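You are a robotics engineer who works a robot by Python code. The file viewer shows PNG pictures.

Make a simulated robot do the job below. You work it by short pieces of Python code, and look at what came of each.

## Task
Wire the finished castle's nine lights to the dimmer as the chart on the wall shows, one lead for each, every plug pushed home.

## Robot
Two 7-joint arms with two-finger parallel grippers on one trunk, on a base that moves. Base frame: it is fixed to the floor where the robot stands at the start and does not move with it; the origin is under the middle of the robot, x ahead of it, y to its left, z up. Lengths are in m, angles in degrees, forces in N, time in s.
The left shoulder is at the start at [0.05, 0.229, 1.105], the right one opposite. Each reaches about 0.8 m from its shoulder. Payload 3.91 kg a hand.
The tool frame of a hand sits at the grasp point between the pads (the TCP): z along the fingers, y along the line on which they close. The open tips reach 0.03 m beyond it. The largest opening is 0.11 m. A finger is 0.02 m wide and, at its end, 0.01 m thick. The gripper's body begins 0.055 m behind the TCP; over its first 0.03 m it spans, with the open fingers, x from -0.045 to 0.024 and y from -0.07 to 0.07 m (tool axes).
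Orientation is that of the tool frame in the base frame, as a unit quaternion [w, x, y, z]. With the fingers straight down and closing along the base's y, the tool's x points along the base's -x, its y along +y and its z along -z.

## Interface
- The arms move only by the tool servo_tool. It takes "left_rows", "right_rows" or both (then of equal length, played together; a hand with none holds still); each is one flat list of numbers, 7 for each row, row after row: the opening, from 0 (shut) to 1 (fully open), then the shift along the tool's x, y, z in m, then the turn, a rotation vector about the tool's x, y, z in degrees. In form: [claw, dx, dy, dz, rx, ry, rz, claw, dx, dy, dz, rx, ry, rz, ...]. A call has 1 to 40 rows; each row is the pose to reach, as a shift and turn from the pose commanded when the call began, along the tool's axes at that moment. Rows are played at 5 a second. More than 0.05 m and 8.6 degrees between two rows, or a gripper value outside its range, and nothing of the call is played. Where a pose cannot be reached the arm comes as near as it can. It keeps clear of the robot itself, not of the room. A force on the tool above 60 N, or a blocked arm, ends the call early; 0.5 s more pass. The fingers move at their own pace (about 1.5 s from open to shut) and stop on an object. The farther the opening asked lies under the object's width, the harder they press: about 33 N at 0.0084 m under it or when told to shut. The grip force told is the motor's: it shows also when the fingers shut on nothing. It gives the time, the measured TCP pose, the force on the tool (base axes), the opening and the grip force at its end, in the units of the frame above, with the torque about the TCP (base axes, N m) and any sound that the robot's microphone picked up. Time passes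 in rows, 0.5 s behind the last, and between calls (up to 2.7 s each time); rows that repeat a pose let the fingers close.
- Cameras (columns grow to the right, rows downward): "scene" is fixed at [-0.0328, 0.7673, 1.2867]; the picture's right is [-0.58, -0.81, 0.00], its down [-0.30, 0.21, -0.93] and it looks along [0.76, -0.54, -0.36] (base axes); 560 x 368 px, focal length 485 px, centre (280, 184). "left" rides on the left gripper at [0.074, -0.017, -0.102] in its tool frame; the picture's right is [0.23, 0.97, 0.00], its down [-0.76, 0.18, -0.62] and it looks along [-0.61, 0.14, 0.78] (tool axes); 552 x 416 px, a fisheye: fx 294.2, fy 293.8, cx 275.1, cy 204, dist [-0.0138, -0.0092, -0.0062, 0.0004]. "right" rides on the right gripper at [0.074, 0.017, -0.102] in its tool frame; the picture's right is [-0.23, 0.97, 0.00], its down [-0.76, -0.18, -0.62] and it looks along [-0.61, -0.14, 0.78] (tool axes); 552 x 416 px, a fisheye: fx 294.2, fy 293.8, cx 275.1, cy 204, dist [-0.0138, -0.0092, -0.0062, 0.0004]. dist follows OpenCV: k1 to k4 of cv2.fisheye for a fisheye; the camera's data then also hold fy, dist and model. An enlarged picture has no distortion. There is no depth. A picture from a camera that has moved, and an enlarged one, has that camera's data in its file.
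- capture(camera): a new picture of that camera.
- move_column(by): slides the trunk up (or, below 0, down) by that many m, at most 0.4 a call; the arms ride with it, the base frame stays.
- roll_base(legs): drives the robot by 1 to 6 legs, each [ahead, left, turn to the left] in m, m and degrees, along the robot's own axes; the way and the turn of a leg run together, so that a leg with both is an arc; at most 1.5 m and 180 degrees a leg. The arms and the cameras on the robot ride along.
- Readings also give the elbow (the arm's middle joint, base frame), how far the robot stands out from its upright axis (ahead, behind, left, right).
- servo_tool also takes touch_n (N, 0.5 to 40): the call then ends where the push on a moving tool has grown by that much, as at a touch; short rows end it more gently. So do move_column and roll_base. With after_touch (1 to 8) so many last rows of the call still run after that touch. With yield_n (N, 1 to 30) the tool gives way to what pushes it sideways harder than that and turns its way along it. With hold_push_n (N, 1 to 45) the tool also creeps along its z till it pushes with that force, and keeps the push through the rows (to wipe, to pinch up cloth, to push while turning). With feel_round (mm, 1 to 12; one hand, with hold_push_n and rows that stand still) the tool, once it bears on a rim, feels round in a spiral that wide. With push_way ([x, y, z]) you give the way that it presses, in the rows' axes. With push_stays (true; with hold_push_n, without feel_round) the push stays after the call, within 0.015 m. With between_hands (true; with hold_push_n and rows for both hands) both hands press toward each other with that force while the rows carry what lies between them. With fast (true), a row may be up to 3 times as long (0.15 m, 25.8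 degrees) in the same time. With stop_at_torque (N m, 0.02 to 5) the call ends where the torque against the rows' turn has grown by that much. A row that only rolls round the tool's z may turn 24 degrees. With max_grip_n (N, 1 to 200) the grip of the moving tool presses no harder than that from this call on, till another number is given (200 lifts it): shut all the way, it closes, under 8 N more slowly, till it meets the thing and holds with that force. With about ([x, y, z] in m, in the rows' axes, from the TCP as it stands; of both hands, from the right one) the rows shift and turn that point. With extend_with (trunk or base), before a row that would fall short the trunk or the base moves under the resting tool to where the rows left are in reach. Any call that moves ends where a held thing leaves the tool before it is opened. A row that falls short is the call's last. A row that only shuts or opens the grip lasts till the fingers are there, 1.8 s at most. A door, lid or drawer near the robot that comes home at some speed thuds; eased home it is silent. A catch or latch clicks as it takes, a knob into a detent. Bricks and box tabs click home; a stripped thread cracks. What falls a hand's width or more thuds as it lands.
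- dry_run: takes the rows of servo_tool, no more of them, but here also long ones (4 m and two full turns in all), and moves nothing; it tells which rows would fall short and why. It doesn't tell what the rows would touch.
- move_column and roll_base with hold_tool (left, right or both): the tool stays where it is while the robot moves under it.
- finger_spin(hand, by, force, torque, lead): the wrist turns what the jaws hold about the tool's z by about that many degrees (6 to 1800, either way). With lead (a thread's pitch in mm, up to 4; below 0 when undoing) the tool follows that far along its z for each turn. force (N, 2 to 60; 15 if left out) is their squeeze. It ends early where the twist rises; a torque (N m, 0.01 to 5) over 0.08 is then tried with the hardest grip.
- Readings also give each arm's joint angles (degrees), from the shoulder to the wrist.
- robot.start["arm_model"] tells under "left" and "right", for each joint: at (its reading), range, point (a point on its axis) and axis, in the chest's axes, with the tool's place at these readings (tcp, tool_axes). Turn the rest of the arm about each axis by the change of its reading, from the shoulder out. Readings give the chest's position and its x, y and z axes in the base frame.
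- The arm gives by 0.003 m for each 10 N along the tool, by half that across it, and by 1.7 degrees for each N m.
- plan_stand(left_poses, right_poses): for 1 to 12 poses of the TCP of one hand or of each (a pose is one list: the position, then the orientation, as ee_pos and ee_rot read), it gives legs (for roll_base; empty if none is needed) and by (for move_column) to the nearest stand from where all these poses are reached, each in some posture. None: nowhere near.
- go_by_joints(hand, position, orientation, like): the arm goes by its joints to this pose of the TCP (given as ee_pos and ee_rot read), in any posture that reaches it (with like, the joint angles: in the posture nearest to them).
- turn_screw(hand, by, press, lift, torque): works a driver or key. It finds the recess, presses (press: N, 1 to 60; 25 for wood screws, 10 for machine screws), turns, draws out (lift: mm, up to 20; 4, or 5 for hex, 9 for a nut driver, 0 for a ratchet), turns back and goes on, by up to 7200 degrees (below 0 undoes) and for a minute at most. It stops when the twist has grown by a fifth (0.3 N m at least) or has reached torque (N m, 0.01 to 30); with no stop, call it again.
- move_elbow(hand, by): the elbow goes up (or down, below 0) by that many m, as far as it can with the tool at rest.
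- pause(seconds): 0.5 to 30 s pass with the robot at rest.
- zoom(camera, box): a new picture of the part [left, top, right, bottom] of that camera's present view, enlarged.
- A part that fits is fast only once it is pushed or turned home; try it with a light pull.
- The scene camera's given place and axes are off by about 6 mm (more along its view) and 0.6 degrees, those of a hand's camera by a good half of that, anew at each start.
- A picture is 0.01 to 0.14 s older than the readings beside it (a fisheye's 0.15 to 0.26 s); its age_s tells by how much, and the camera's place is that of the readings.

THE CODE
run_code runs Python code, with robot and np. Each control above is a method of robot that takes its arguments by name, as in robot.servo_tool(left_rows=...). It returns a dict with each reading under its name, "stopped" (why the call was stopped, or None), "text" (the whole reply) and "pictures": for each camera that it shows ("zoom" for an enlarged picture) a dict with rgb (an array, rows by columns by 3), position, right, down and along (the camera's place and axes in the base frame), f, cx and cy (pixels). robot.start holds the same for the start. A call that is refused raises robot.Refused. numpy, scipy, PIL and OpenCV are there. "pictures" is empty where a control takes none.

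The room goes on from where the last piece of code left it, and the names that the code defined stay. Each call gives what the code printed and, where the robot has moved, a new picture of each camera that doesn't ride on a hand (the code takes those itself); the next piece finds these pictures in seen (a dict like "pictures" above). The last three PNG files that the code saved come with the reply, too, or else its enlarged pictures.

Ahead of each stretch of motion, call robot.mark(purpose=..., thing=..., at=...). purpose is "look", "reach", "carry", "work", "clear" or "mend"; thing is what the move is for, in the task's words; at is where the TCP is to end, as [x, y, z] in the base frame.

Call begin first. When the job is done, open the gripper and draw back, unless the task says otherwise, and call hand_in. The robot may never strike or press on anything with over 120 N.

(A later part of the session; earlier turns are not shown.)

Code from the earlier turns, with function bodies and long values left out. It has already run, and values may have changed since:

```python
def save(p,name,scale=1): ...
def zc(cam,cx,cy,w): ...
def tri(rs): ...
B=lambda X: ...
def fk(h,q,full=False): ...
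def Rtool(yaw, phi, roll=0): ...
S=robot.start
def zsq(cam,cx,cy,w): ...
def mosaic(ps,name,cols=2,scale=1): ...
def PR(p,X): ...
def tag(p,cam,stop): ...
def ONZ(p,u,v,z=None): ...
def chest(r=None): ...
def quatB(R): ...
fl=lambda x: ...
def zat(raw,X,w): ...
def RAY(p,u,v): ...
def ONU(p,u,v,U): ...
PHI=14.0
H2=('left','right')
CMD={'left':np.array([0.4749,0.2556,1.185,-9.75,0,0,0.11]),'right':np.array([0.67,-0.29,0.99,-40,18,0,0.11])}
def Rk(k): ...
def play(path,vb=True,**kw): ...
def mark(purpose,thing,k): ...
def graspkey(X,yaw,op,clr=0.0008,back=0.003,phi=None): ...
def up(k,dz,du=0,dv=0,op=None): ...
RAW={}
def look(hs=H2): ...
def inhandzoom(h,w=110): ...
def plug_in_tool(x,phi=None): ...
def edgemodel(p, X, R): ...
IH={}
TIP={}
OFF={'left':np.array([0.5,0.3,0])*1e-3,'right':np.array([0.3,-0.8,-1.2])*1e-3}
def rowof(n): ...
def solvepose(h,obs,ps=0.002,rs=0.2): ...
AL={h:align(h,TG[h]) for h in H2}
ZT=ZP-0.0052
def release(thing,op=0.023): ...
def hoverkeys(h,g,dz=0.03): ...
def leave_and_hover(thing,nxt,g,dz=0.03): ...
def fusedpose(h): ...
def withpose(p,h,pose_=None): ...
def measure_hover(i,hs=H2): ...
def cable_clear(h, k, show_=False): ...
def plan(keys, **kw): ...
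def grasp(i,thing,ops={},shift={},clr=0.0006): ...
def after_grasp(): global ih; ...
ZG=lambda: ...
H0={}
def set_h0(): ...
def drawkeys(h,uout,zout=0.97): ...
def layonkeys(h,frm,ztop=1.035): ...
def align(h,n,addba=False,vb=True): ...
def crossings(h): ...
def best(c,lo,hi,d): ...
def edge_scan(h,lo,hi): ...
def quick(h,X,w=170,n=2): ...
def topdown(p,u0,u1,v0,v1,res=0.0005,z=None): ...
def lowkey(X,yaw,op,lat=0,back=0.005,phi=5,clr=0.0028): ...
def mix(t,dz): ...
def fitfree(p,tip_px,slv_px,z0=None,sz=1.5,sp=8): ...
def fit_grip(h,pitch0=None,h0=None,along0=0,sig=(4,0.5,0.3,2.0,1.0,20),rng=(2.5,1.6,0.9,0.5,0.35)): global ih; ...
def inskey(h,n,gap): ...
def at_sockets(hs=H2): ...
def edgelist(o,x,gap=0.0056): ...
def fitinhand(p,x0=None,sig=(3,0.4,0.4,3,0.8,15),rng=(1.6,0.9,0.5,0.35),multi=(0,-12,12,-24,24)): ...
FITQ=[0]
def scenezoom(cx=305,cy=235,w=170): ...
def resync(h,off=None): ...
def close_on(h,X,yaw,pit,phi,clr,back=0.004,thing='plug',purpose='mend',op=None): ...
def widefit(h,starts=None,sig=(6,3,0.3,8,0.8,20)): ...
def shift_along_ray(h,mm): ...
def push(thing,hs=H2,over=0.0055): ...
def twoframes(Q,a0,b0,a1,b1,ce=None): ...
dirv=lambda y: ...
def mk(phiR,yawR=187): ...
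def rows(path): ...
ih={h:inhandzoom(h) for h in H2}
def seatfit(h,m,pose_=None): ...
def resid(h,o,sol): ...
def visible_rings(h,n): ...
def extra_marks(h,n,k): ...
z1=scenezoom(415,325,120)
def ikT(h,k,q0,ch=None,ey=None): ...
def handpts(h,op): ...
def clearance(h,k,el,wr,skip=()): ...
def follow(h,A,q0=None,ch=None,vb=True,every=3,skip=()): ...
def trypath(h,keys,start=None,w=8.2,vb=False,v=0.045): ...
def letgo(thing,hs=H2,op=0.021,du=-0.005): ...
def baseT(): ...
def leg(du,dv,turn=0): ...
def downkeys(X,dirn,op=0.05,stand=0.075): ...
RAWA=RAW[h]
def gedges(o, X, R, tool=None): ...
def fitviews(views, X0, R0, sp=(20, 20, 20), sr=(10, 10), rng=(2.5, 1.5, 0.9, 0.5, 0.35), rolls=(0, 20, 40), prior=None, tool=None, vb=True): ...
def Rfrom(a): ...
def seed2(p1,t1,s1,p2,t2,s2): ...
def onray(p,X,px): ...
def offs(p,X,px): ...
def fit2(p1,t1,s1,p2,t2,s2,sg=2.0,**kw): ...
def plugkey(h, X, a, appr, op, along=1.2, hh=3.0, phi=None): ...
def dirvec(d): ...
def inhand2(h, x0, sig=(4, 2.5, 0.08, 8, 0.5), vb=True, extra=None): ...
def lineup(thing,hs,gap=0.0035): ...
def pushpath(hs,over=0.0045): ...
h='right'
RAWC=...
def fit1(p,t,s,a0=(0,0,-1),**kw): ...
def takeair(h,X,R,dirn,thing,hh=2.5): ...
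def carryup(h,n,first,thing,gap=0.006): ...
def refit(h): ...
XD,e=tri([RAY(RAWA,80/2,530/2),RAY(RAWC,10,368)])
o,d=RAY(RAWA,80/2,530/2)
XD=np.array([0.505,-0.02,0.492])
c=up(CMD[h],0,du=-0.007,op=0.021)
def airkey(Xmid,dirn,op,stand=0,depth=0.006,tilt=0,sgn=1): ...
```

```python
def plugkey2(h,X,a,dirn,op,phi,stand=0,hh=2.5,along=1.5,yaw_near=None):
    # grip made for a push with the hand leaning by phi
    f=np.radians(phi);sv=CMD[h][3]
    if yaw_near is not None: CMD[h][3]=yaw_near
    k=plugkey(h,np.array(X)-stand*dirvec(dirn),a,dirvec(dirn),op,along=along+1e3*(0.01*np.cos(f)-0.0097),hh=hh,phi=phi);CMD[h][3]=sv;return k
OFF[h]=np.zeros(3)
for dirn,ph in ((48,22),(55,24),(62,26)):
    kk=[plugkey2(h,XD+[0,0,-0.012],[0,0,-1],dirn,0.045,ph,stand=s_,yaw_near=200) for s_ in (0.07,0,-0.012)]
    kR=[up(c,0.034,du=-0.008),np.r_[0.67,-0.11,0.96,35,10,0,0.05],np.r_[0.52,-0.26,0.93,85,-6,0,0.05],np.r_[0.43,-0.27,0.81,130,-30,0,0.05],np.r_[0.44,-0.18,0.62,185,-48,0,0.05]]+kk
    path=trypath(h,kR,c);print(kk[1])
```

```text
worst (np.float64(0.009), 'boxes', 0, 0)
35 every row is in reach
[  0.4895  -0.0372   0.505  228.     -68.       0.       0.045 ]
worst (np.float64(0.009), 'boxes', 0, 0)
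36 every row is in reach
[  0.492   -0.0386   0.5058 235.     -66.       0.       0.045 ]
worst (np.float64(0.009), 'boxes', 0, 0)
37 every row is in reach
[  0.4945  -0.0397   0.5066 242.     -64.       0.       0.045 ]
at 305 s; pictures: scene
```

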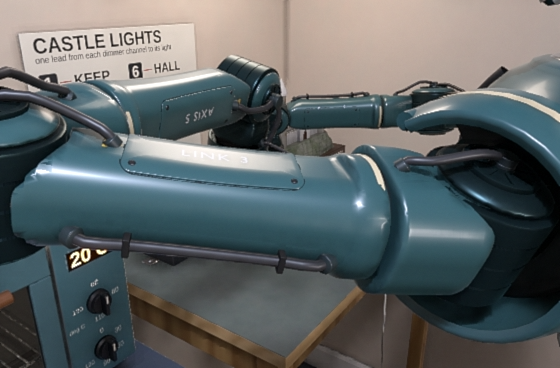

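```python
letgo('PATH lead in channel 7',(h,),du=-0.007)
c=CMD[h]
kR=[up(c,0.034,du=-0.008),np.r_[0.67,-0.11,0.96,35,10,0,0.045],np.r_[0.52,-0.26,0.93,85,-6,0,0.045],np.r_[0.43,-0.27,0.81,130,-30,0,0.045],np.r_[0.44,-0.18,0.62,185,-46,0,0.045]]
path=plan({h:kR},w=8.2,v=0.045)
mark('reach','hanging plug of the channel 6 lead',np.r_[0.4895,-0.0372,0.505]);play(path)
look((h,));withpose(RAW[h],h);F1=RAW[h];save(F1,'a.png',2)
FZ1=[withpose(tag(zc(h,cx,cy,280),h,F1['stop']),h) for cx,cy in ((150,200),(290,190),(410,170))]
mosaic(FZ1,'b.png',cols=2)
save({'rgb':np.clip(topdown(F1,0.3,1.1,-0.5,0.35,res=0.001,z=0.003)*1.6,0,255).astype(np.uint8)},'c.png')
```

```text
released [(0.0215, [-0.1, 0.1, 0.0])] []
l [0.6063 0.3148 1.0024] d [ 1.3 -0.2  2.4] [-0.3 -0.1 -0. ] op 0.0206 gr 0.1 F [-0.7 -0.7 -0.4] elb [0.512 0.621 1.189] q [110, 58, -98, 133, -90, 85, -105]
r [ 0.4383 -0.1777  0.6188] d [-1.7  2.3 -1.2] [-360.1    0.1    0. ] op 0.0455 gr 0.1 F [0.2 0.6 0.4] elb [ 0.259 -0.333  1.014] q [40, 66, -121, 104, -54, -45, -49]
t 311.6 stopped None chest z 1.1243 ["right joints allow a turn about the tool's z of: [230.0, -130.0]"]
r71 cam-cmd [-1.7  0.8 -0.8] [-359.93    0.03   -0.05] read-cam in tool [-0.2 -1.5  0.3]
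at 312 s; pictures: scene, a.png, b.png, c.png
```

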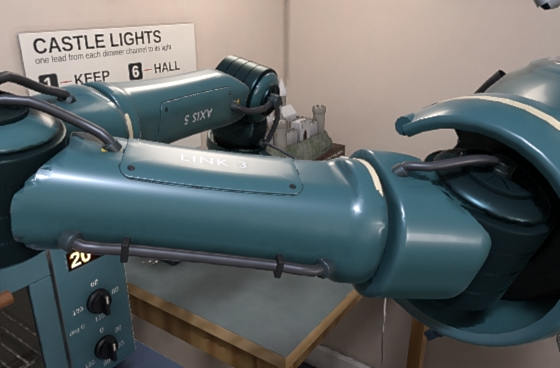

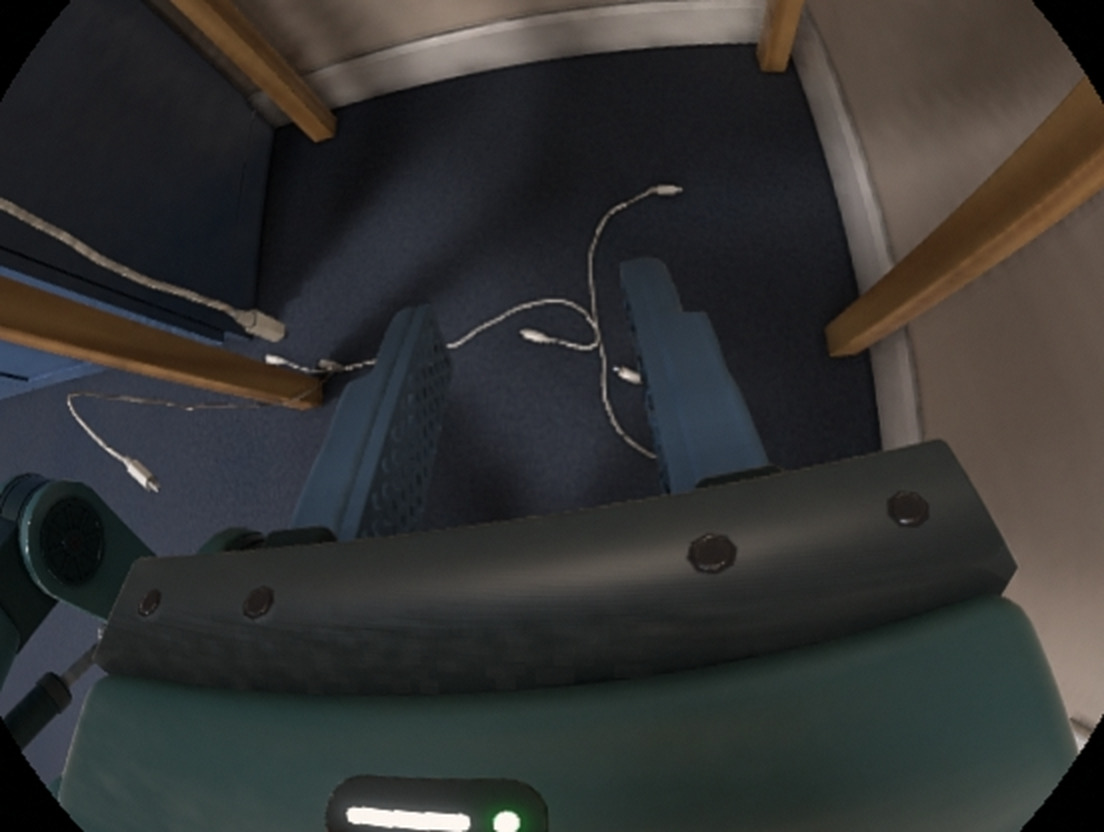

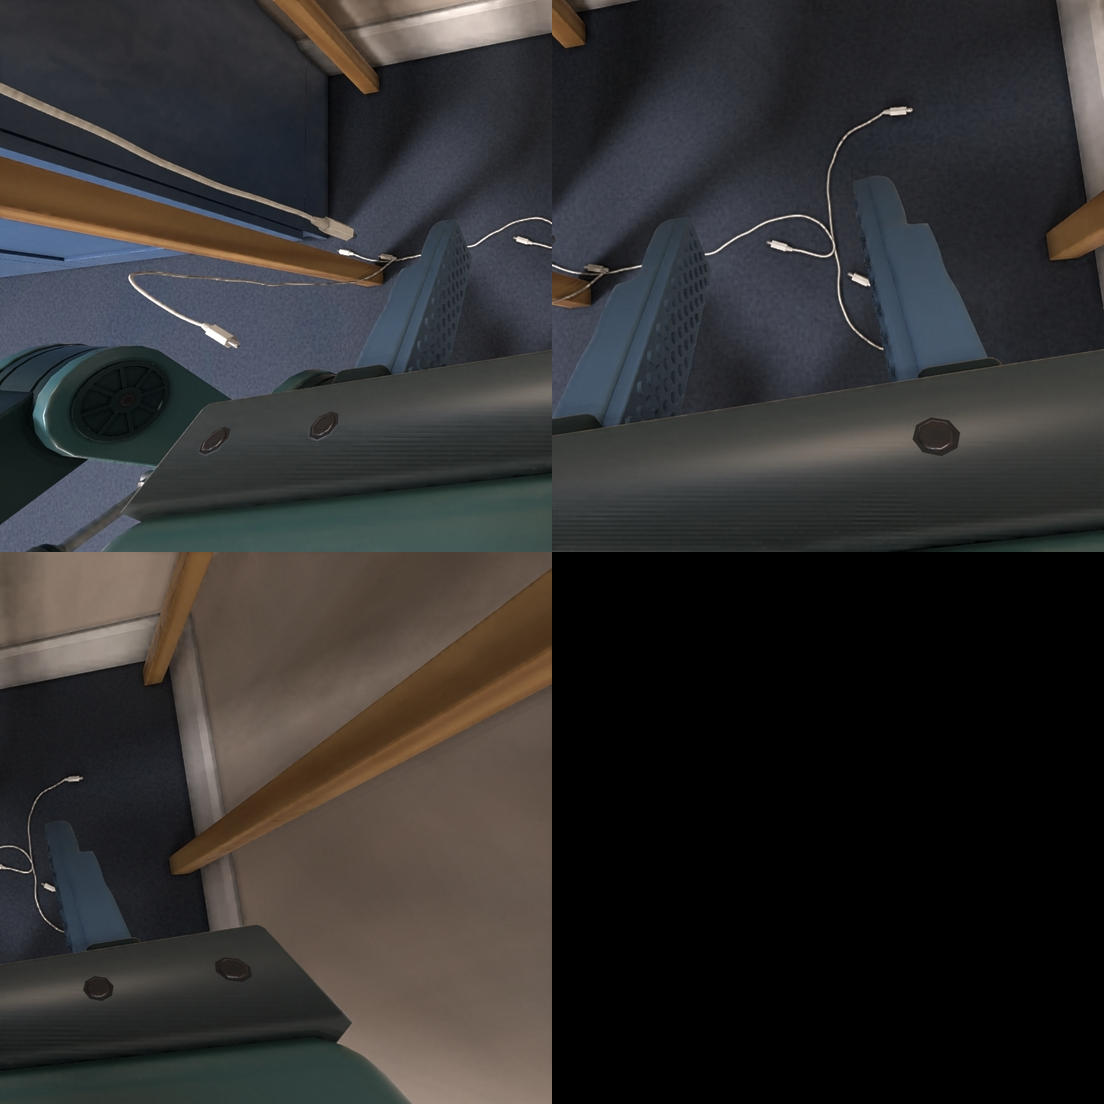

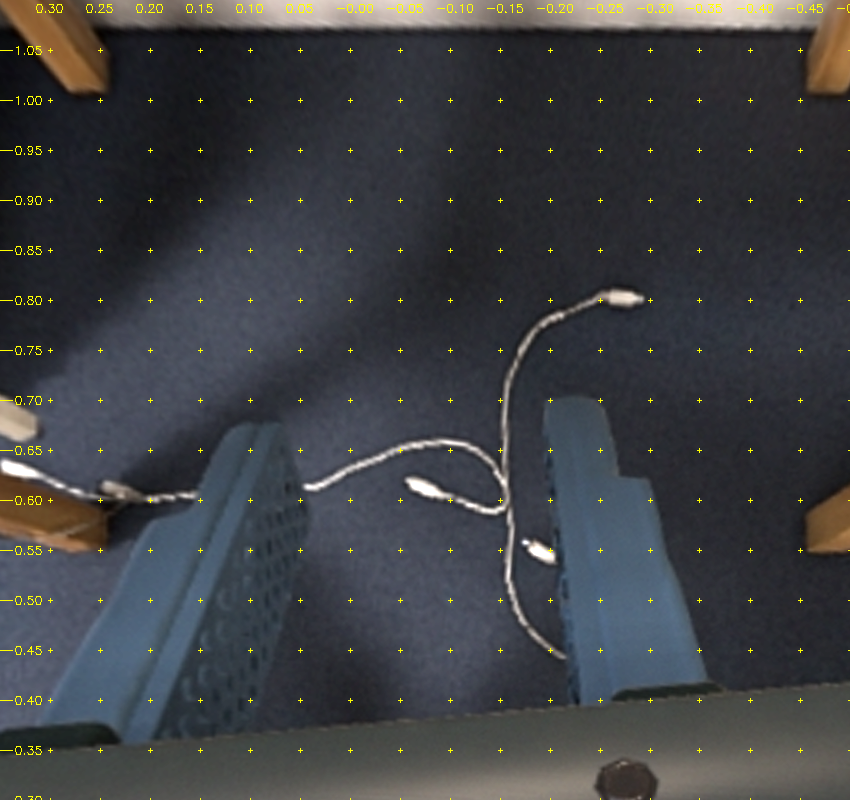

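```python
look((h,));withpose(RAW[h],h);F2=RAW[h]
za=withpose(tag(zc(h,100,205,170),h,F2['stop']),h);zb=withpose(tag(zc(h,165,190,70),h,F2['stop']),h)
look(('left',));withpose(RAW['left'],'left')
save(F2,'a.png',2);mosaic([za,zb,RAW['left'],robot.capture(camera='scene')['pictures']['scene']],'b.png')
```

```text
r72 cam-cmd [-1.8  0.6 -0.7] [-359.98    0.08   -0.05] read-cam in tool [-0.2 -1.6  0.5]
l73 cam-cmd [1.1 0.7 1.7] [-0.2   0.03 -0.1 ] read-cam in tool [-0.6 -0.8 -0.6]
at 315 s; pictures: a.png, b.png
```

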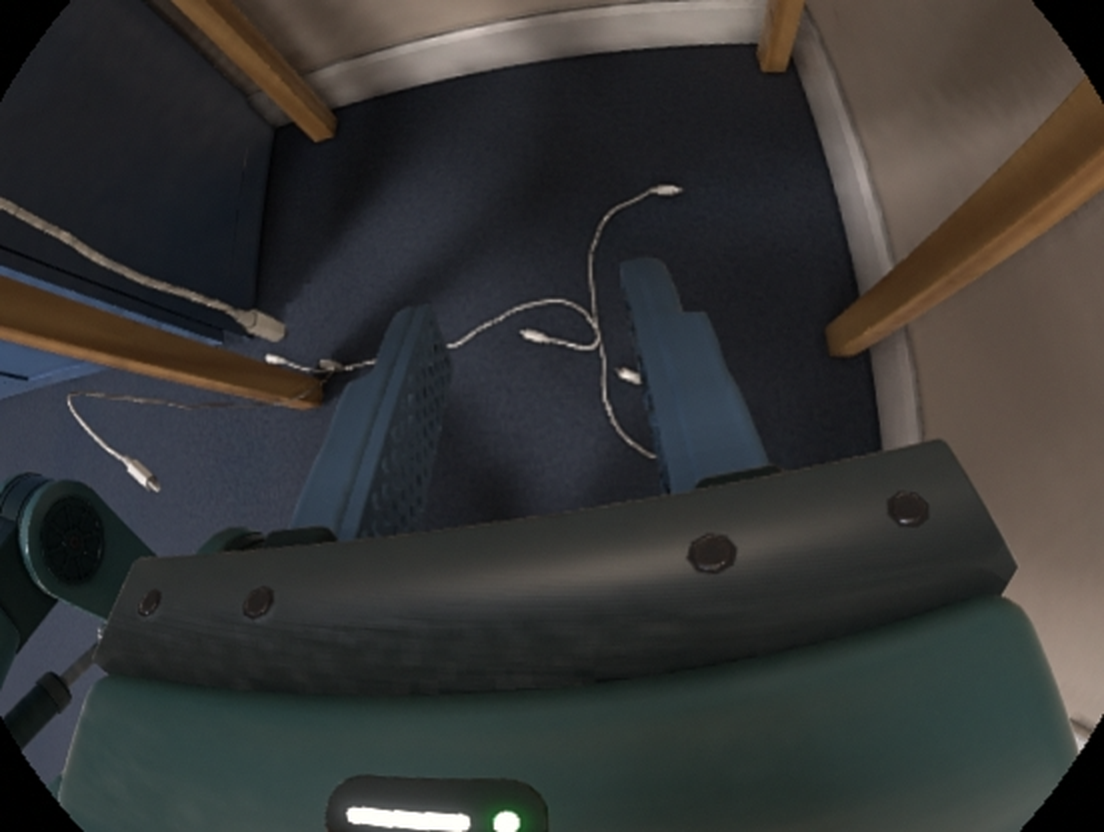

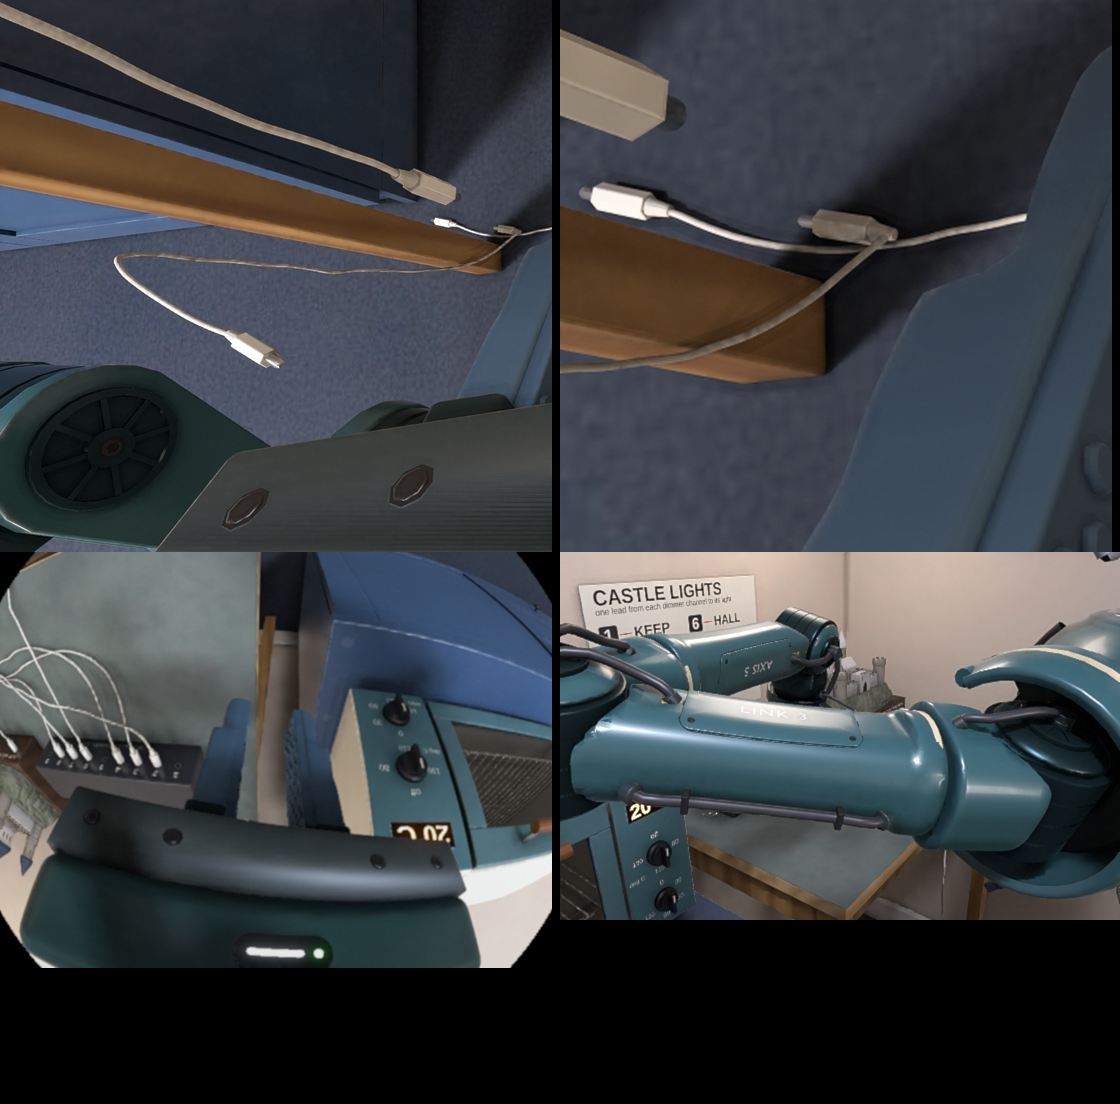

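```python
zk=withpose(tag(zsq(h,71,237,60),h,F2['stop']),h);KN1=zk
zd=withpose(tag(zsq(h,130,162,60),h,F2['stop']),h);DN1=zd
mosaic([zk,zd],'a.png')
```

```text
at 318 s; pictures: a.png
```

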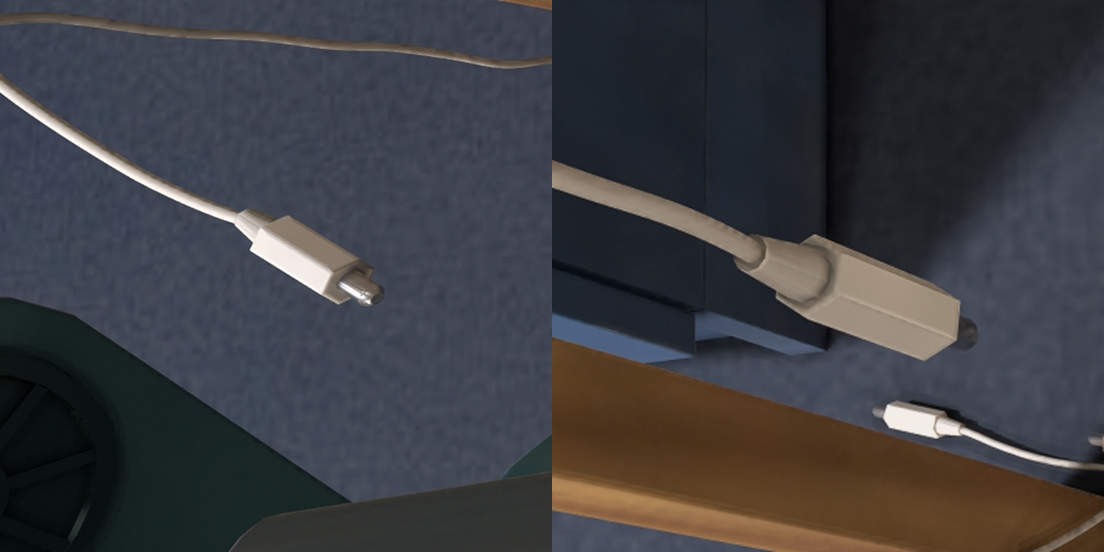

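```python
NR=dict(rng=(0.9,0.6,0.4,0.3),rolls=(0,10,20,30,40,50))
XD1,RD1,iD=fit1(DN1,(972-552,335),(748-552,252),**NR)
o,d=RAY(KN1,310,258);d/=np.linalg.norm(d)
_,dt=RAY(KN1,378,296);_,ds=RAY(KN1,240,218);dt/=np.linalg.norm(dt);ds/=np.linalg.norm(ds);t_=(dt-ds)/np.linalg.norm(dt-ds)
out=[]
for ang in (25,35,45):
    a0=t_*np.cos(np.radians(ang))-d*np.sin(np.radians(ang))
    r_=fit1(KN1,(378,296),(240,218),a0=a0,**NR);out.append((FITQ[0],)+r_)
_,XK,RK,iK=max(out,key=lambda a:a[0])
mosaic(iK+iD,'a.png')
print(ONZ(za,120,260,XK[2]),ONZ(za,505,232,0.01),chest()[0])
```

```text
score 0.77 shoulder [ 0.5069 -0.0177  0.4814] axis [-0.016 -0.039 -0.999] offs [-0. -0.]
score 0.59 shoulder [0.4314 0.1442 0.4287] axis [-0.555 -0.823 -0.122] offs [ 0. -0.]
score 0.64 shoulder [0.4309 0.125  0.4462] axis [-0.508 -0.861 -0.008] offs [ 0. -0.]
score 0.64 shoulder [0.4308 0.1204 0.4504] axis [-0.499 -0.866  0.008] offs [-0.  0.]
[0.5026 0.2406 0.4462] [0.6036 0.229  0.01  ] [0.2124 0.1848 1.1243]
at 318 s; pictures: a.png
```

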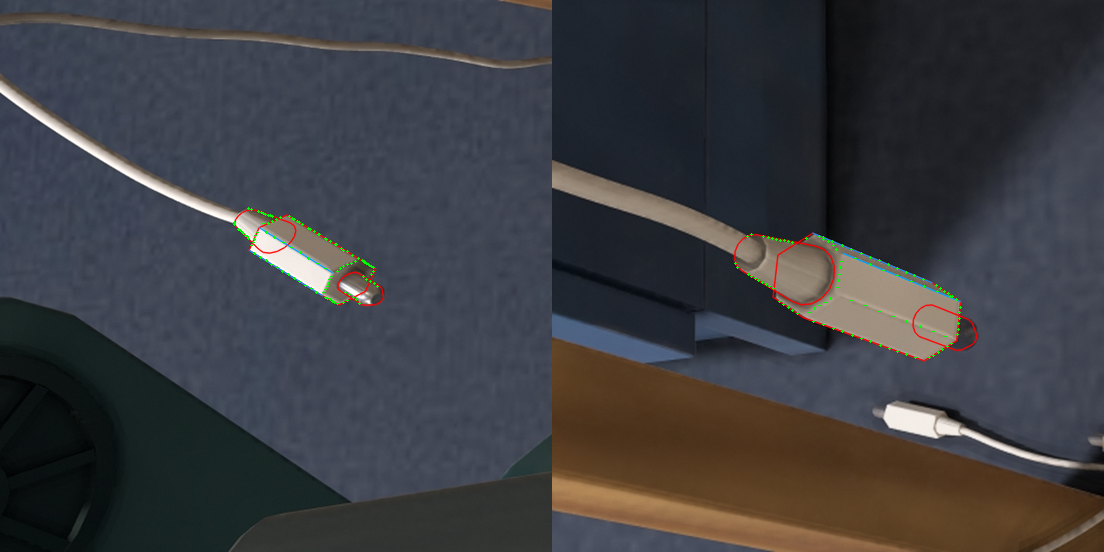

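```python
OFF[h]=np.zeros(3)
k1=plugkey2(h,XD1,RD1[:,0],48,0.045,22,stand=0.05,yaw_near=200);g=plugkey2(h,XD1,RD1[:,0],48,0.045,22,yaw_near=200)
path=plan({h:[k1]},w=8.2,v=0.04,hold=0)
t=robot.dry_run(**rows({h:np.vstack([path[h],g])}))['text'];print(t)
if 'every row' in t:
    mark('reach','hanging plug of the channel 6 lead',g);play(path)
    look((h,));withpose(RAW[h],h);OFF[h]=fusedpose(h)[0]-CMD[h][:3];F3=RAW[h]
    V1=withpose(zat(RAW[h],XD1-0.012*RD1[:,0],120),h)
    uv=PR(V1,np.array([XD1+0.008*RD1[:,0],XD1-0.034*RD1[:,0]]));print(uv)
    XP,RP,ims=fitviews([(V1,0),(DN1,1.5)],XD1,RD1,rng=(2,1.2,0.7,0.4,0.3),rolls=(0,10,-10))
    mosaic([RAW[h]]+ims,'a.png',cols=3)
```

```text
every row is in reach
l [0.6063 0.3148 1.0024] d [ 1.3 -0.2  2.4] [-0.3 -0.1 -0. ] op 0.0206 gr 0.1 F [ 0.4  0.4 -0.2] elb [0.515 0.621 1.184] q [110, 58, -98, 134, -90, 85, -105]
r [ 0.4572 -0.071   0.5084] d [-1.2  0.   1.1] [-359.9   -0.1    0. ] op 0.0455 gr 0.0 F [-1.3 -0.4 -0.6] elb [ 0.314 -0.219  0.885] q [29, 32, -128, 48, -114, -58, -4]
t 323.2 stopped None chest z 1.1269 ["right joints allow a turn about the tool's z of: [170.0, -180.0]"]
r74 cam-cmd [-0.2 -2.1 -0.2] [-359.85    0.03   -0.05] read-cam in tool [ 1.6 -2.2  0.3]
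[[314.2434 403.04  ]
 [242.3478 176.4353]]
score 0.77 shoulder [ 0.5064 -0.0192  0.4825] axis [-0.013 -0.032 -0.999] offs [ 0.   0.  -0.6 -0.1]
at 323 s; pictures: scene, a.png
```

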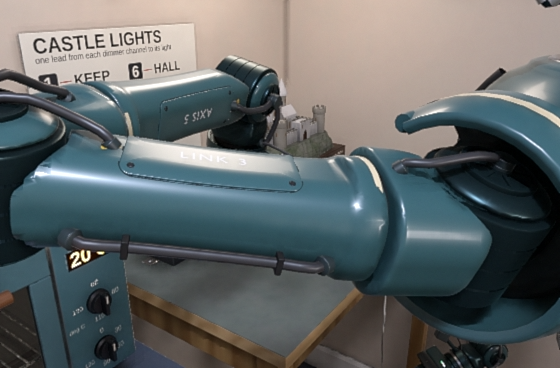

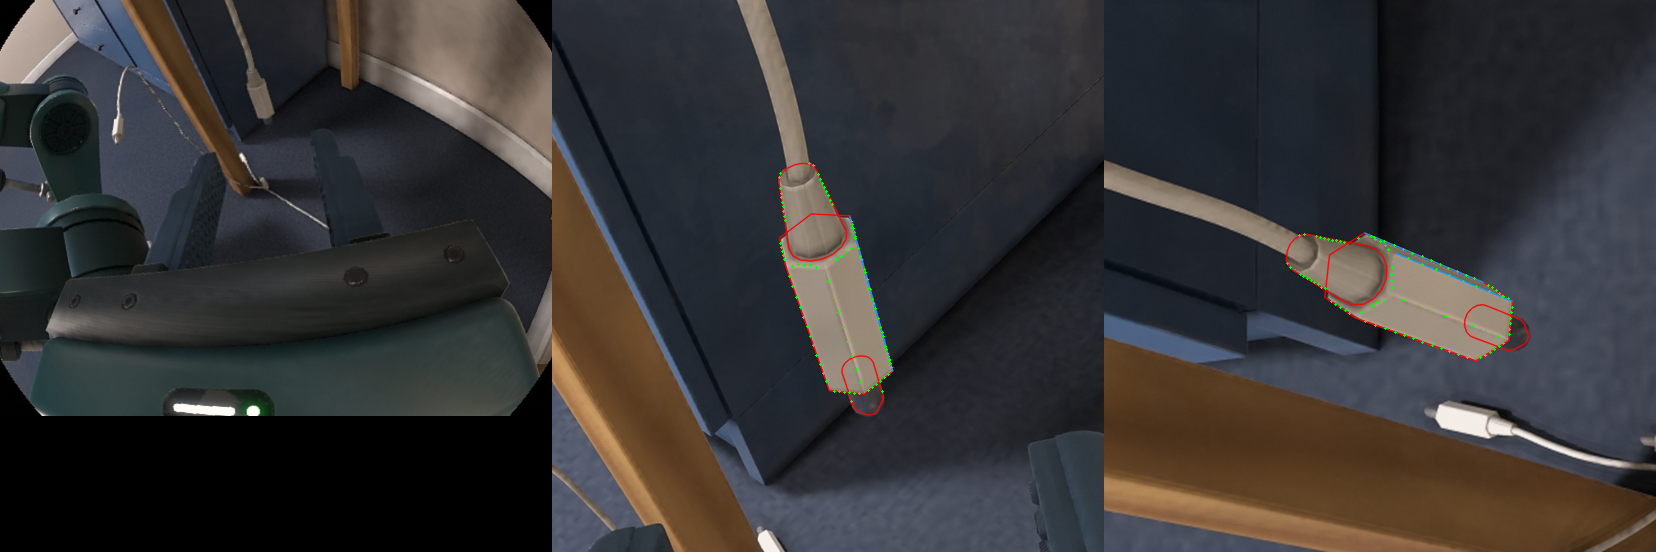

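```python
KN2=withpose(zat(F3,XK-0.012*RK[:,0],70),h);KC2=withpose(tag(zsq(h,170,110,200),h,F3['stop']),h)
g=plugkey2(h,XP,RP[:,0],48,0.045,22)
A=plan({h:[g]},v=0.025,acc=3)[h];A=np.vstack([A,A[-1],up(g,0,op=0)])
mark('reach','hanging plug of the channel 6 lead',g);play({h:A});look((h,));ih[h]=inhandzoom(h)
x,tip,ims=inhand2(h,np.array([1.2,2.5,0,-8,0]));IH[h]=x.copy();TIP[h]=tip;H0[h]=x[1]
mosaic([ims[0],KN2,KC2],'a.png',cols=3)
```

```text
l [0.6063 0.3148 1.0024] d [ 1.3 -0.2  2.4] [-0.3 -0.1 -0. ] op 0.0206 gr 0.1 F [ 0.4 -0.3  0.8] elb [0.515 0.621 1.184] q [110, 58, -98, 134, -90, 85, -105]
r [ 0.4912 -0.0348  0.5084] d [-0.7 -0.3  0.2] [-360.    -0.1   -0.2] op 0.0108 gr 33.3 F [-0.  -0.9  0.1] elb [ 0.335 -0.202  0.879] q [31, 28, -126, 48, -114, -54, -4]
t 328.3 stopped None chest z 1.1269 ["right joints allow a turn about the tool's z of: [170.0, -70.0]"]
r75 cam-cmd [ 0.  -1.2 -0.5] [-359.78   -0.23   -0.26] read-cam in tool [ 0.8 -1.1 -0.2]
right inhand2 [ 1.87  2.21 -0.01 -7.67  0.1  23.69] score 0.67 tip [-23.    0.   34.2]
at 328 s; pictures: scene, a.png
```

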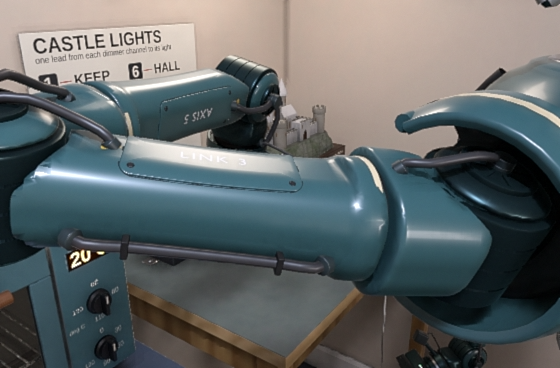

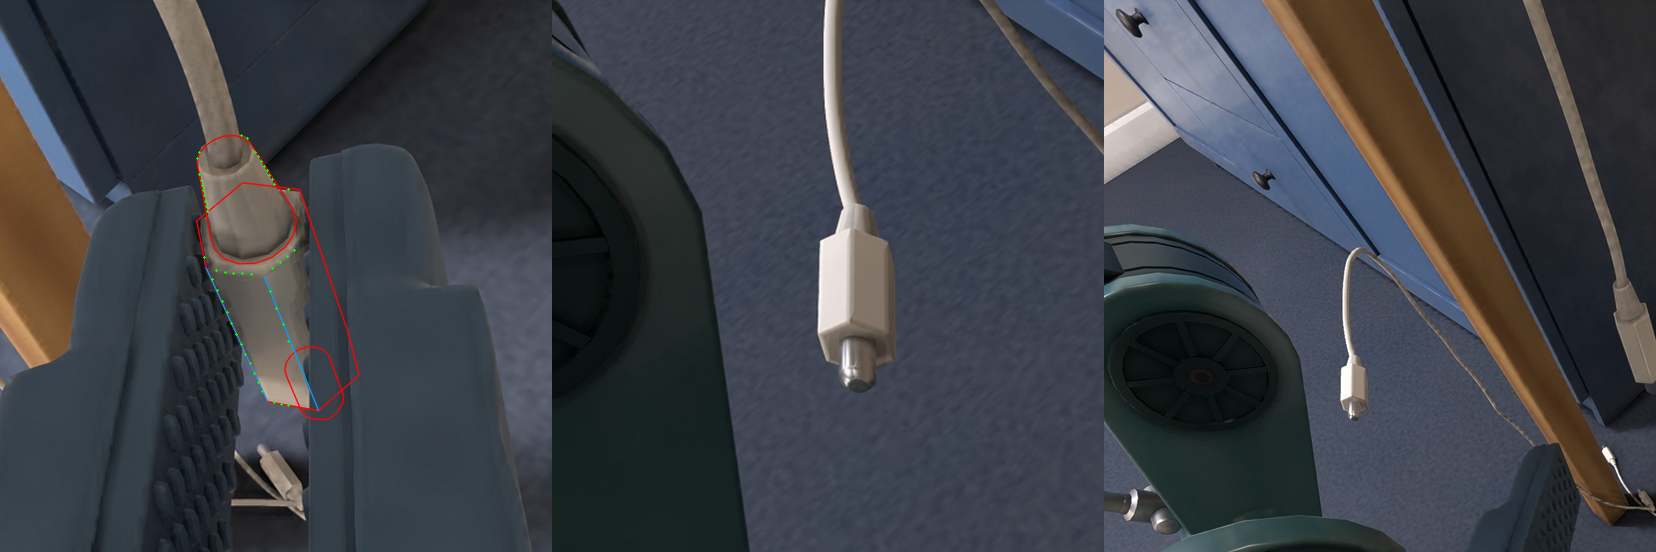

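```python
carryup(h,'HALL',[np.r_[0.445,-0.14,0.585,195,-54,0,0],np.r_[0.425,-0.24,0.71,150,-40,0,0]],'channel 6 lead to HALL')
```

```text
worst (np.float64(0.023), 'boxes', 0, 33)
34 every row is in reach
l [0.6063 0.3147 1.0024] d [ 1.3 -0.3  2.4] [-0.3 -0.1 -0. ] op 0.0206 gr 0.0 F [ 0.6 -0.5 -0.5] elb [0.514 0.62  1.185] q [110, 58, -98, 134, -90, 85, -105]
r [ 0.7851 -0.2036  0.884 ] d [-0.3  2.3  0.4] [ 0.3 -0.1  0.1] op 0.0108 gr 33.0 F [ 0.4  0.1 -0.7] elb [ 0.423 -0.274  1.044] q [69, 40, -65, 71, 65, -74, 17]
t 338.5 stopped None chest z 1.1279 ["right joints allow a turn about the tool's z of: [160.0, -190.0]"]
r76 cam-cmd [ 1.2  1.2 -0.7] [ 0.25 -0.08 -0.07] read-cam in tool [ 1.   1.1 -1.6]
right inhand2 [ 1.79  2.02 -0.01 -8.25  0.18 22.05] score 0.73 tip [-22.8   0.1  34.6]
seated GATE skipped 0.35
right HALL marks 3 maxres 0.5 tip-socket mm [-5.81  1.98  0.87] axis yaw/pitch [ 0.3 -0.4] inhand [ 1.7  2.  -0.1 -8.   0.1 22.1] OFF [ 0.2  1.5 -0. ] vs readings [-0.3 -0.2  0.5]
at 341 s; pictures: scene, a.png
```

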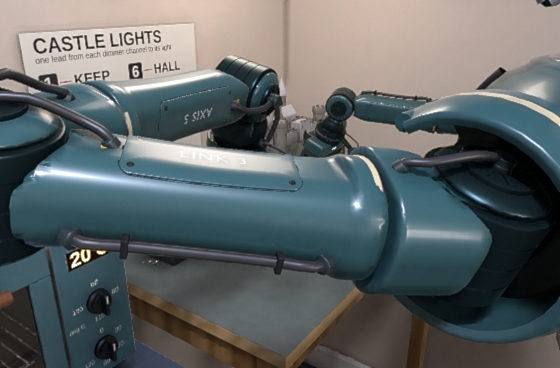

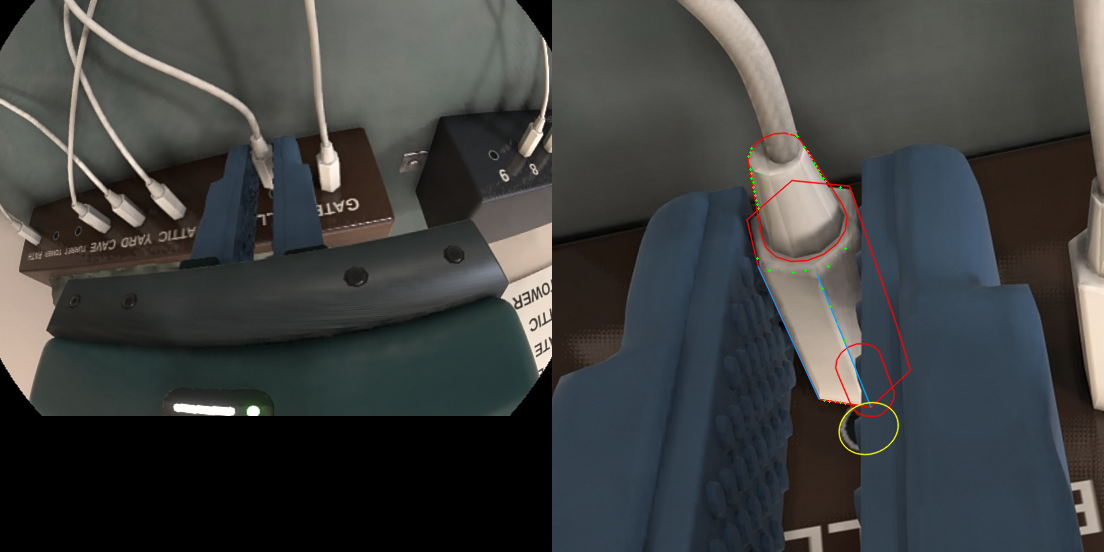

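```python
AL[h][0][1]*=0.7
lineup('channel 6 lead to HALL',(h,),gap=0.003)
if np.abs(AL[h][0][1:]).max()<0.0013:
    AL[h][0][1:]*=0.8;push('channel 6 lead to HALL',(h,),over=0.0055)
```

```text
r77 cam-cmd [ 1.5  2.4 -0.7] [ 0.31 -0.12 -0.07] read-cam in tool [ 0.9 -0.2 -1.8]
seated GATE skipped 0.35
right HALL marks 3 maxres 1.2 tip-socket mm [-2.87  0.25 -0.42] axis yaw/pitch [ 0.4 -0.2] inhand [ 1.7  2.  -0.  -7.8  0.1 22.8] OFF [ 0.3  1.1 -0.5] vs readings [-0.5 -1.2 -0.1]
l [0.6052 0.3147 1.0016] d [ 0.2 -0.3  1.6] [-0.3  0.1 -0. ] op 0.0206 gr 0.1 F [ 0.2 -0.2  0.1] elb [0.514 0.62  1.185] q [110, 58, -98, 134, -90, 85, -105]
r [ 0.8007 -0.2066  0.8827] d [-4.9  0.9 -0.4] [ 0.2 -0.8  0.2] op 0.0107 gr 33.3 F [-12.8   3.3   1.8] elb [ 0.44  -0.258  1.047] q [70, 36, -65, 64, 65, -74, 14]
t 345.4 stopped None chest z 1.1275 ["right joints allow a turn about the tool's z of: [210.0, -190.0]", 'heard: snap']
r78 cam-cmd [-4.4  1.  -0.7] [ 0.29 -0.92  0.08] read-cam in tool [ 0.3 -0.1 -0.4]
right HALL marks 4 maxres 0.9 tip-socket mm [ 9.07 -0.09  0.05] axis yaw/pitch [0.4 0.7] inhand [  1.6   2.1  -0.1  -6.4   0.1 -39.6] OFF [-4.8  0.9 -0.7] vs readings [-0.2 -0.1  0.3]
right depth mm 9.1
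home
at 348 s; pictures: scene, a.png
```

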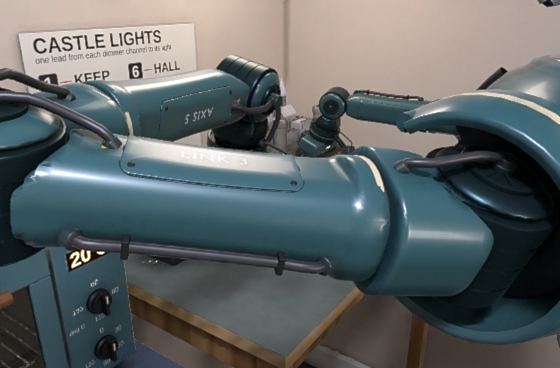

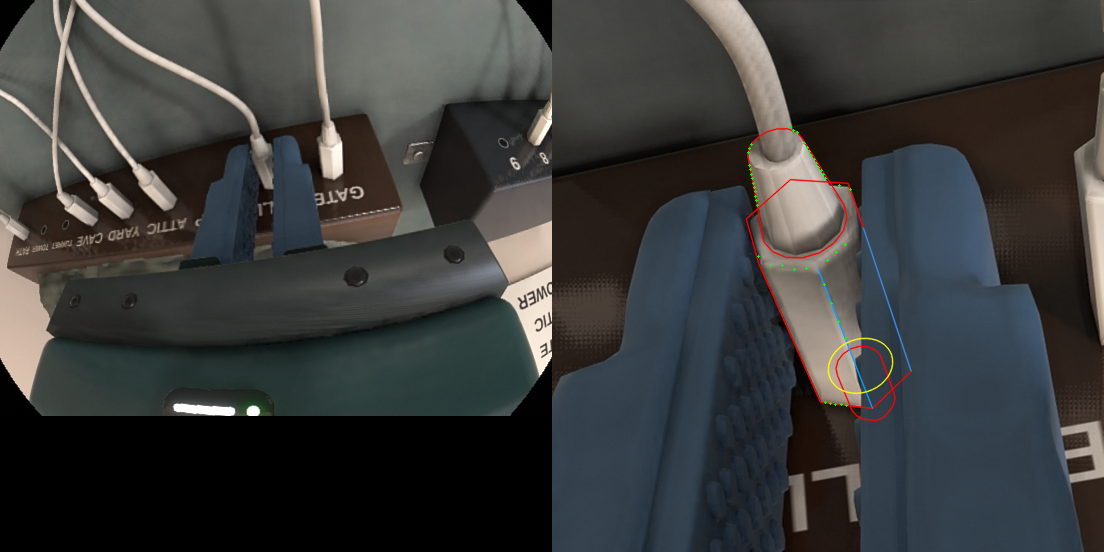

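```python
def posel(k): return fl(B(np.array(k[:3])))+fl(quatB(Rk(k)))
def floorkey(X,yaw,op=0.04,phi=14,clr=0.0008,back=0.004):
    g=graspkey(X,yaw,op,clr=clr,back=back,phi=phi);g[2]-=ZT;return g
for name,X,yaw in (('G',[0.555,-0.18,0],55),('F',[0.615,-0.06,0],70)):
    for hh in H2:
        for ph in (14,0):
            k=floorkey(X,yaw,phi=ph)
            try:
                r=robot.plan_stand(**{hh+'_poses':[posel(k)]});print(name,hh,ph,{a:b for a,b in r.items() if a not in('pictures',)})
            except Exception as e: print(name,hh,'ERR',e)
print(S['trunk travel left (down, up)'],S['stands out'])
```

```text
G left 14 {'stopped': None, 'text': 'legs: None\nby: None', 'legs': None, 'by': None}
G left 0 {'stopped': None, 'text': 'legs: None\nby: None', 'legs': None, 'by': None}
G right 14 {'stopped': None, 'text': 'legs: None\nby: None', 'legs': None, 'by': None}
G right 0 {'stopped': None, 'text': 'legs: None\nby: None', 'legs': None, 'by': None}
F left 14 {'stopped': None, 'text': 'legs: None\nby: None', 'legs': None, 'by': None}
F left 0 {'stopped': None, 'text': 'legs: None\nby: None', 'legs': None, 'by': None}
F right 14 {'stopped': None, 'text': 'legs: None\nby: None', 'legs': None, 'by': None}
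F right 0 {'stopped': None, 'text': 'legs: None\nby: None', 'legs': None, 'by': None}
[-0.347, 0.156] [0.67, 0.295, 0.543, 0.466]
at 351 s; pictures: scene
```

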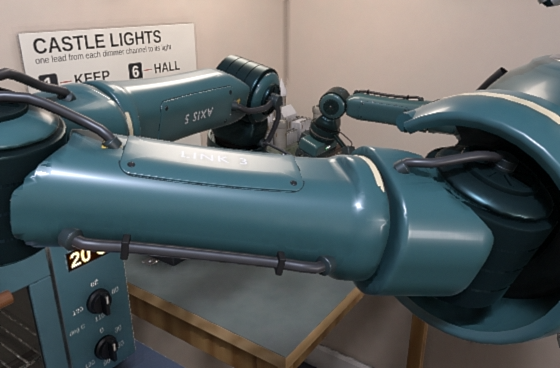

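```python
t,Rt,pts=fk('right',np.array([0,0,0,2,0,0,0.]),True)
print(np.array(pts).round(4),t.round(4),Rt.round(2))
print([np.linalg.norm(pts[5]-pts[1]),np.linalg.norm(t-pts[5])])
for q4 in (2,5,10,15,20):
    t,Rt,pts=fk('right',np.array([0,0,0,q4,0,0,0.]),True);print(q4,np.linalg.norm(pts[5]-pts[1]).round(4))
bu,bv,bh=baseT();print(bu,bv,bh)
def inrobot(x,y,z):
    a=np.radians(bh);return np.array([bu+x*np.cos(a)-y*np.sin(a),bv+x*np.sin(a)+y*np.cos(a),z])
for (x,y) in ((0.05,-0.40),(0.08,-0.44),(0.15,-0.40),(0.22,-0.35)):
    for z in (0.03,0.08):
        k=np.r_[inrobot(x,y,z),bh+90,5,0,0.03]
        r=robot.plan_stand(right_poses=[posel(k)]);print(x,y,z,r['legs'],r['by'])
```

```text
[[ 0.05   -0.1646  0.    ]
 [ 0.05   -0.229   0.    ]
 [ 0.05   -0.229  -0.093 ]
 [ 0.0701 -0.229  -0.31  ]
 [ 0.0534 -0.229  -0.4067]
 [ 0.0605 -0.229  -0.6106]
 [ 0.0625 -0.229  -0.6655]] [ 0.0671 -0.229  -0.8004] [[-1.   -0.    0.03]
 [-0.    1.   -0.  ]
 [-0.03 -0.   -1.  ]]
[np.float64(0.6106556043595505), np.float64(0.19000002414549522)]
2 0.6107
5 0.6112
10 0.6112
15 0.6101
20 0.6077
0.2108679780064887 0.1872728379970117 -10.0
0.05 -0.4 0.03 None None
0.05 -0.4 0.08 [[-0.075, -0.075, 0.0]] -0.3
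0.08 -0.44 0.03 None None
0.08 -0.44 0.08 [[0.0, -0.075, 0.0]] -0.3
0.15 -0.4 0.03 None None
0.15 -0.4 0.08 [[0.0, -0.075, 0.0]] -0.3
0.22 -0.35 0.03 None None
0.22 -0.35 0.08 [[0.0, -0.075, 0.0], [0.0, 0.0, 15.0]] -0.3
at 354 s; pictures: scene
```

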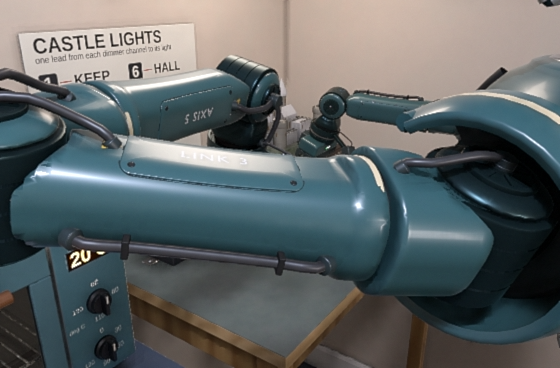

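```python
XK2,RK2,ims=fitviews([(KN2,0),(KN1,1.5)],XK,RK,rng=(4,2.5,1.2,0.7,0.4),rolls=(0,))
print(tri([RAY(KN2,857-552,382),RAY(KN1,378,296)]),tri([RAY(KN2,857-552,207),RAY(KN1,240,218)]))
# cable of the draped lead: match points of one view against the curve in the other
c1=np.array([(228,334),(190,318),(150,295),(122,272),(116,260),(130,255),(170,256),(220,261),(280,267),(330,272),(400,270),(450,266),(490,254),(512,240)],float)
c2=np.array([(1353,356),(1346,320),(1346,280),(1352,256),(1362,251),(1380,265),(1410,298),(1440,335),(1478,378),(1495,408),(1532,443)],float)-[1104,0]
from scipy.interpolate import interp1d
f1=interp1d(np.arange(len(c1)),c1,axis=0)(np.linspace(0,len(c1)-1,400));R1_=[RAY(za,*p) for p in f1]
last=0
for p in c2:
    r2=RAY(KC2,*p);cand=[tri([r,r2]) for r in R1_[last:last+160]];j=int(np.argmin([c_[1][0] for c_ in cand]));last+=j
    X=cand[j][0];print(X.round(3),cand[j][1][0],'r',np.hypot(X[0]-bu,X[1]-bv).round(3))
c=CMD['right']
pre_=[up(c,0.034,du=-0.014,op=0.03),np.r_[0.67,-0.22,0.96,35,10,0,0.03],np.r_[0.52,-0.27,0.93,85,-6,0,0.03],np.r_[0.43,-0.27,0.81,130,-30,0,0.03],np.r_[0.44,-0.15,0.62,195,-30,0,0.03],np.r_[0.44,0.05,0.58,235,-10,0,0.03]]
for z in (0.52,0.50,0.485,0.472):
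    A=np.array(pre_+[np.r_[0.44,0.135,0.56,240,0,0,0.03],np.r_[0.44,0.135,z,240,0,0,0.03]])
    print(z,robot.dry_run(**rows({'right':A}))['text'][:160])
```

```text
score 0.59 shoulder [0.4305 0.1221 0.4491] axis [-0.499 -0.867  0.007] offs [-0.  -0.   0.3 -0.3]
(array([0.4266, 0.1101, 0.4523]), [0.2, 0.2]) (array([0.4484, 0.1516, 0.4502]), [0.3, 0.3])
[0.448 0.15  0.452] 0.1 r 0.24
[0.461 0.177 0.453] 0.0 r 0.25
[0.479 0.21  0.453] 0.1 r 0.269
[0.494 0.233 0.45 ] 0.0 r 0.287
[0.504 0.25  0.442] 0.0 r 0.3
[0.514 0.28  0.415] 0.0 r 0.317
[0.519 0.285 0.382] 0.0 r 0.323
[0.509 0.23  0.379] 0.0 r 0.301
[0.481 0.09  0.439] 0.0 r 0.287
[0.511 0.234 0.293] 0.8 r 0.304
[0.532 0.281 0.182] 0.1 r 0.334
0.52 right hand would fall short: row 7, 8 (row 7: the arm would meet the robot's body; short by 0.058 m and 12.0 degrees; no clear posture reaches the last pose fro
0.5 right hand would fall short: row 7, 8 (row 7: the arm would meet the robot's body; short by 0.058 m and 12.0 degrees; no clear posture reaches the last pose fro
0.485 right hand would fall short: row 7, 8 (row 7: the arm would meet the robot's body; short by 0.058 m and 12.0 degrees; no clear posture reaches the last pose fro
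0.472 right hand would fall short: row 7, 8 (row 7: the arm would meet the robot's body; short by 0.058 m and 12.0 degrees; no clear posture reaches the last pose fro
at 357 s; pictures: scene
```

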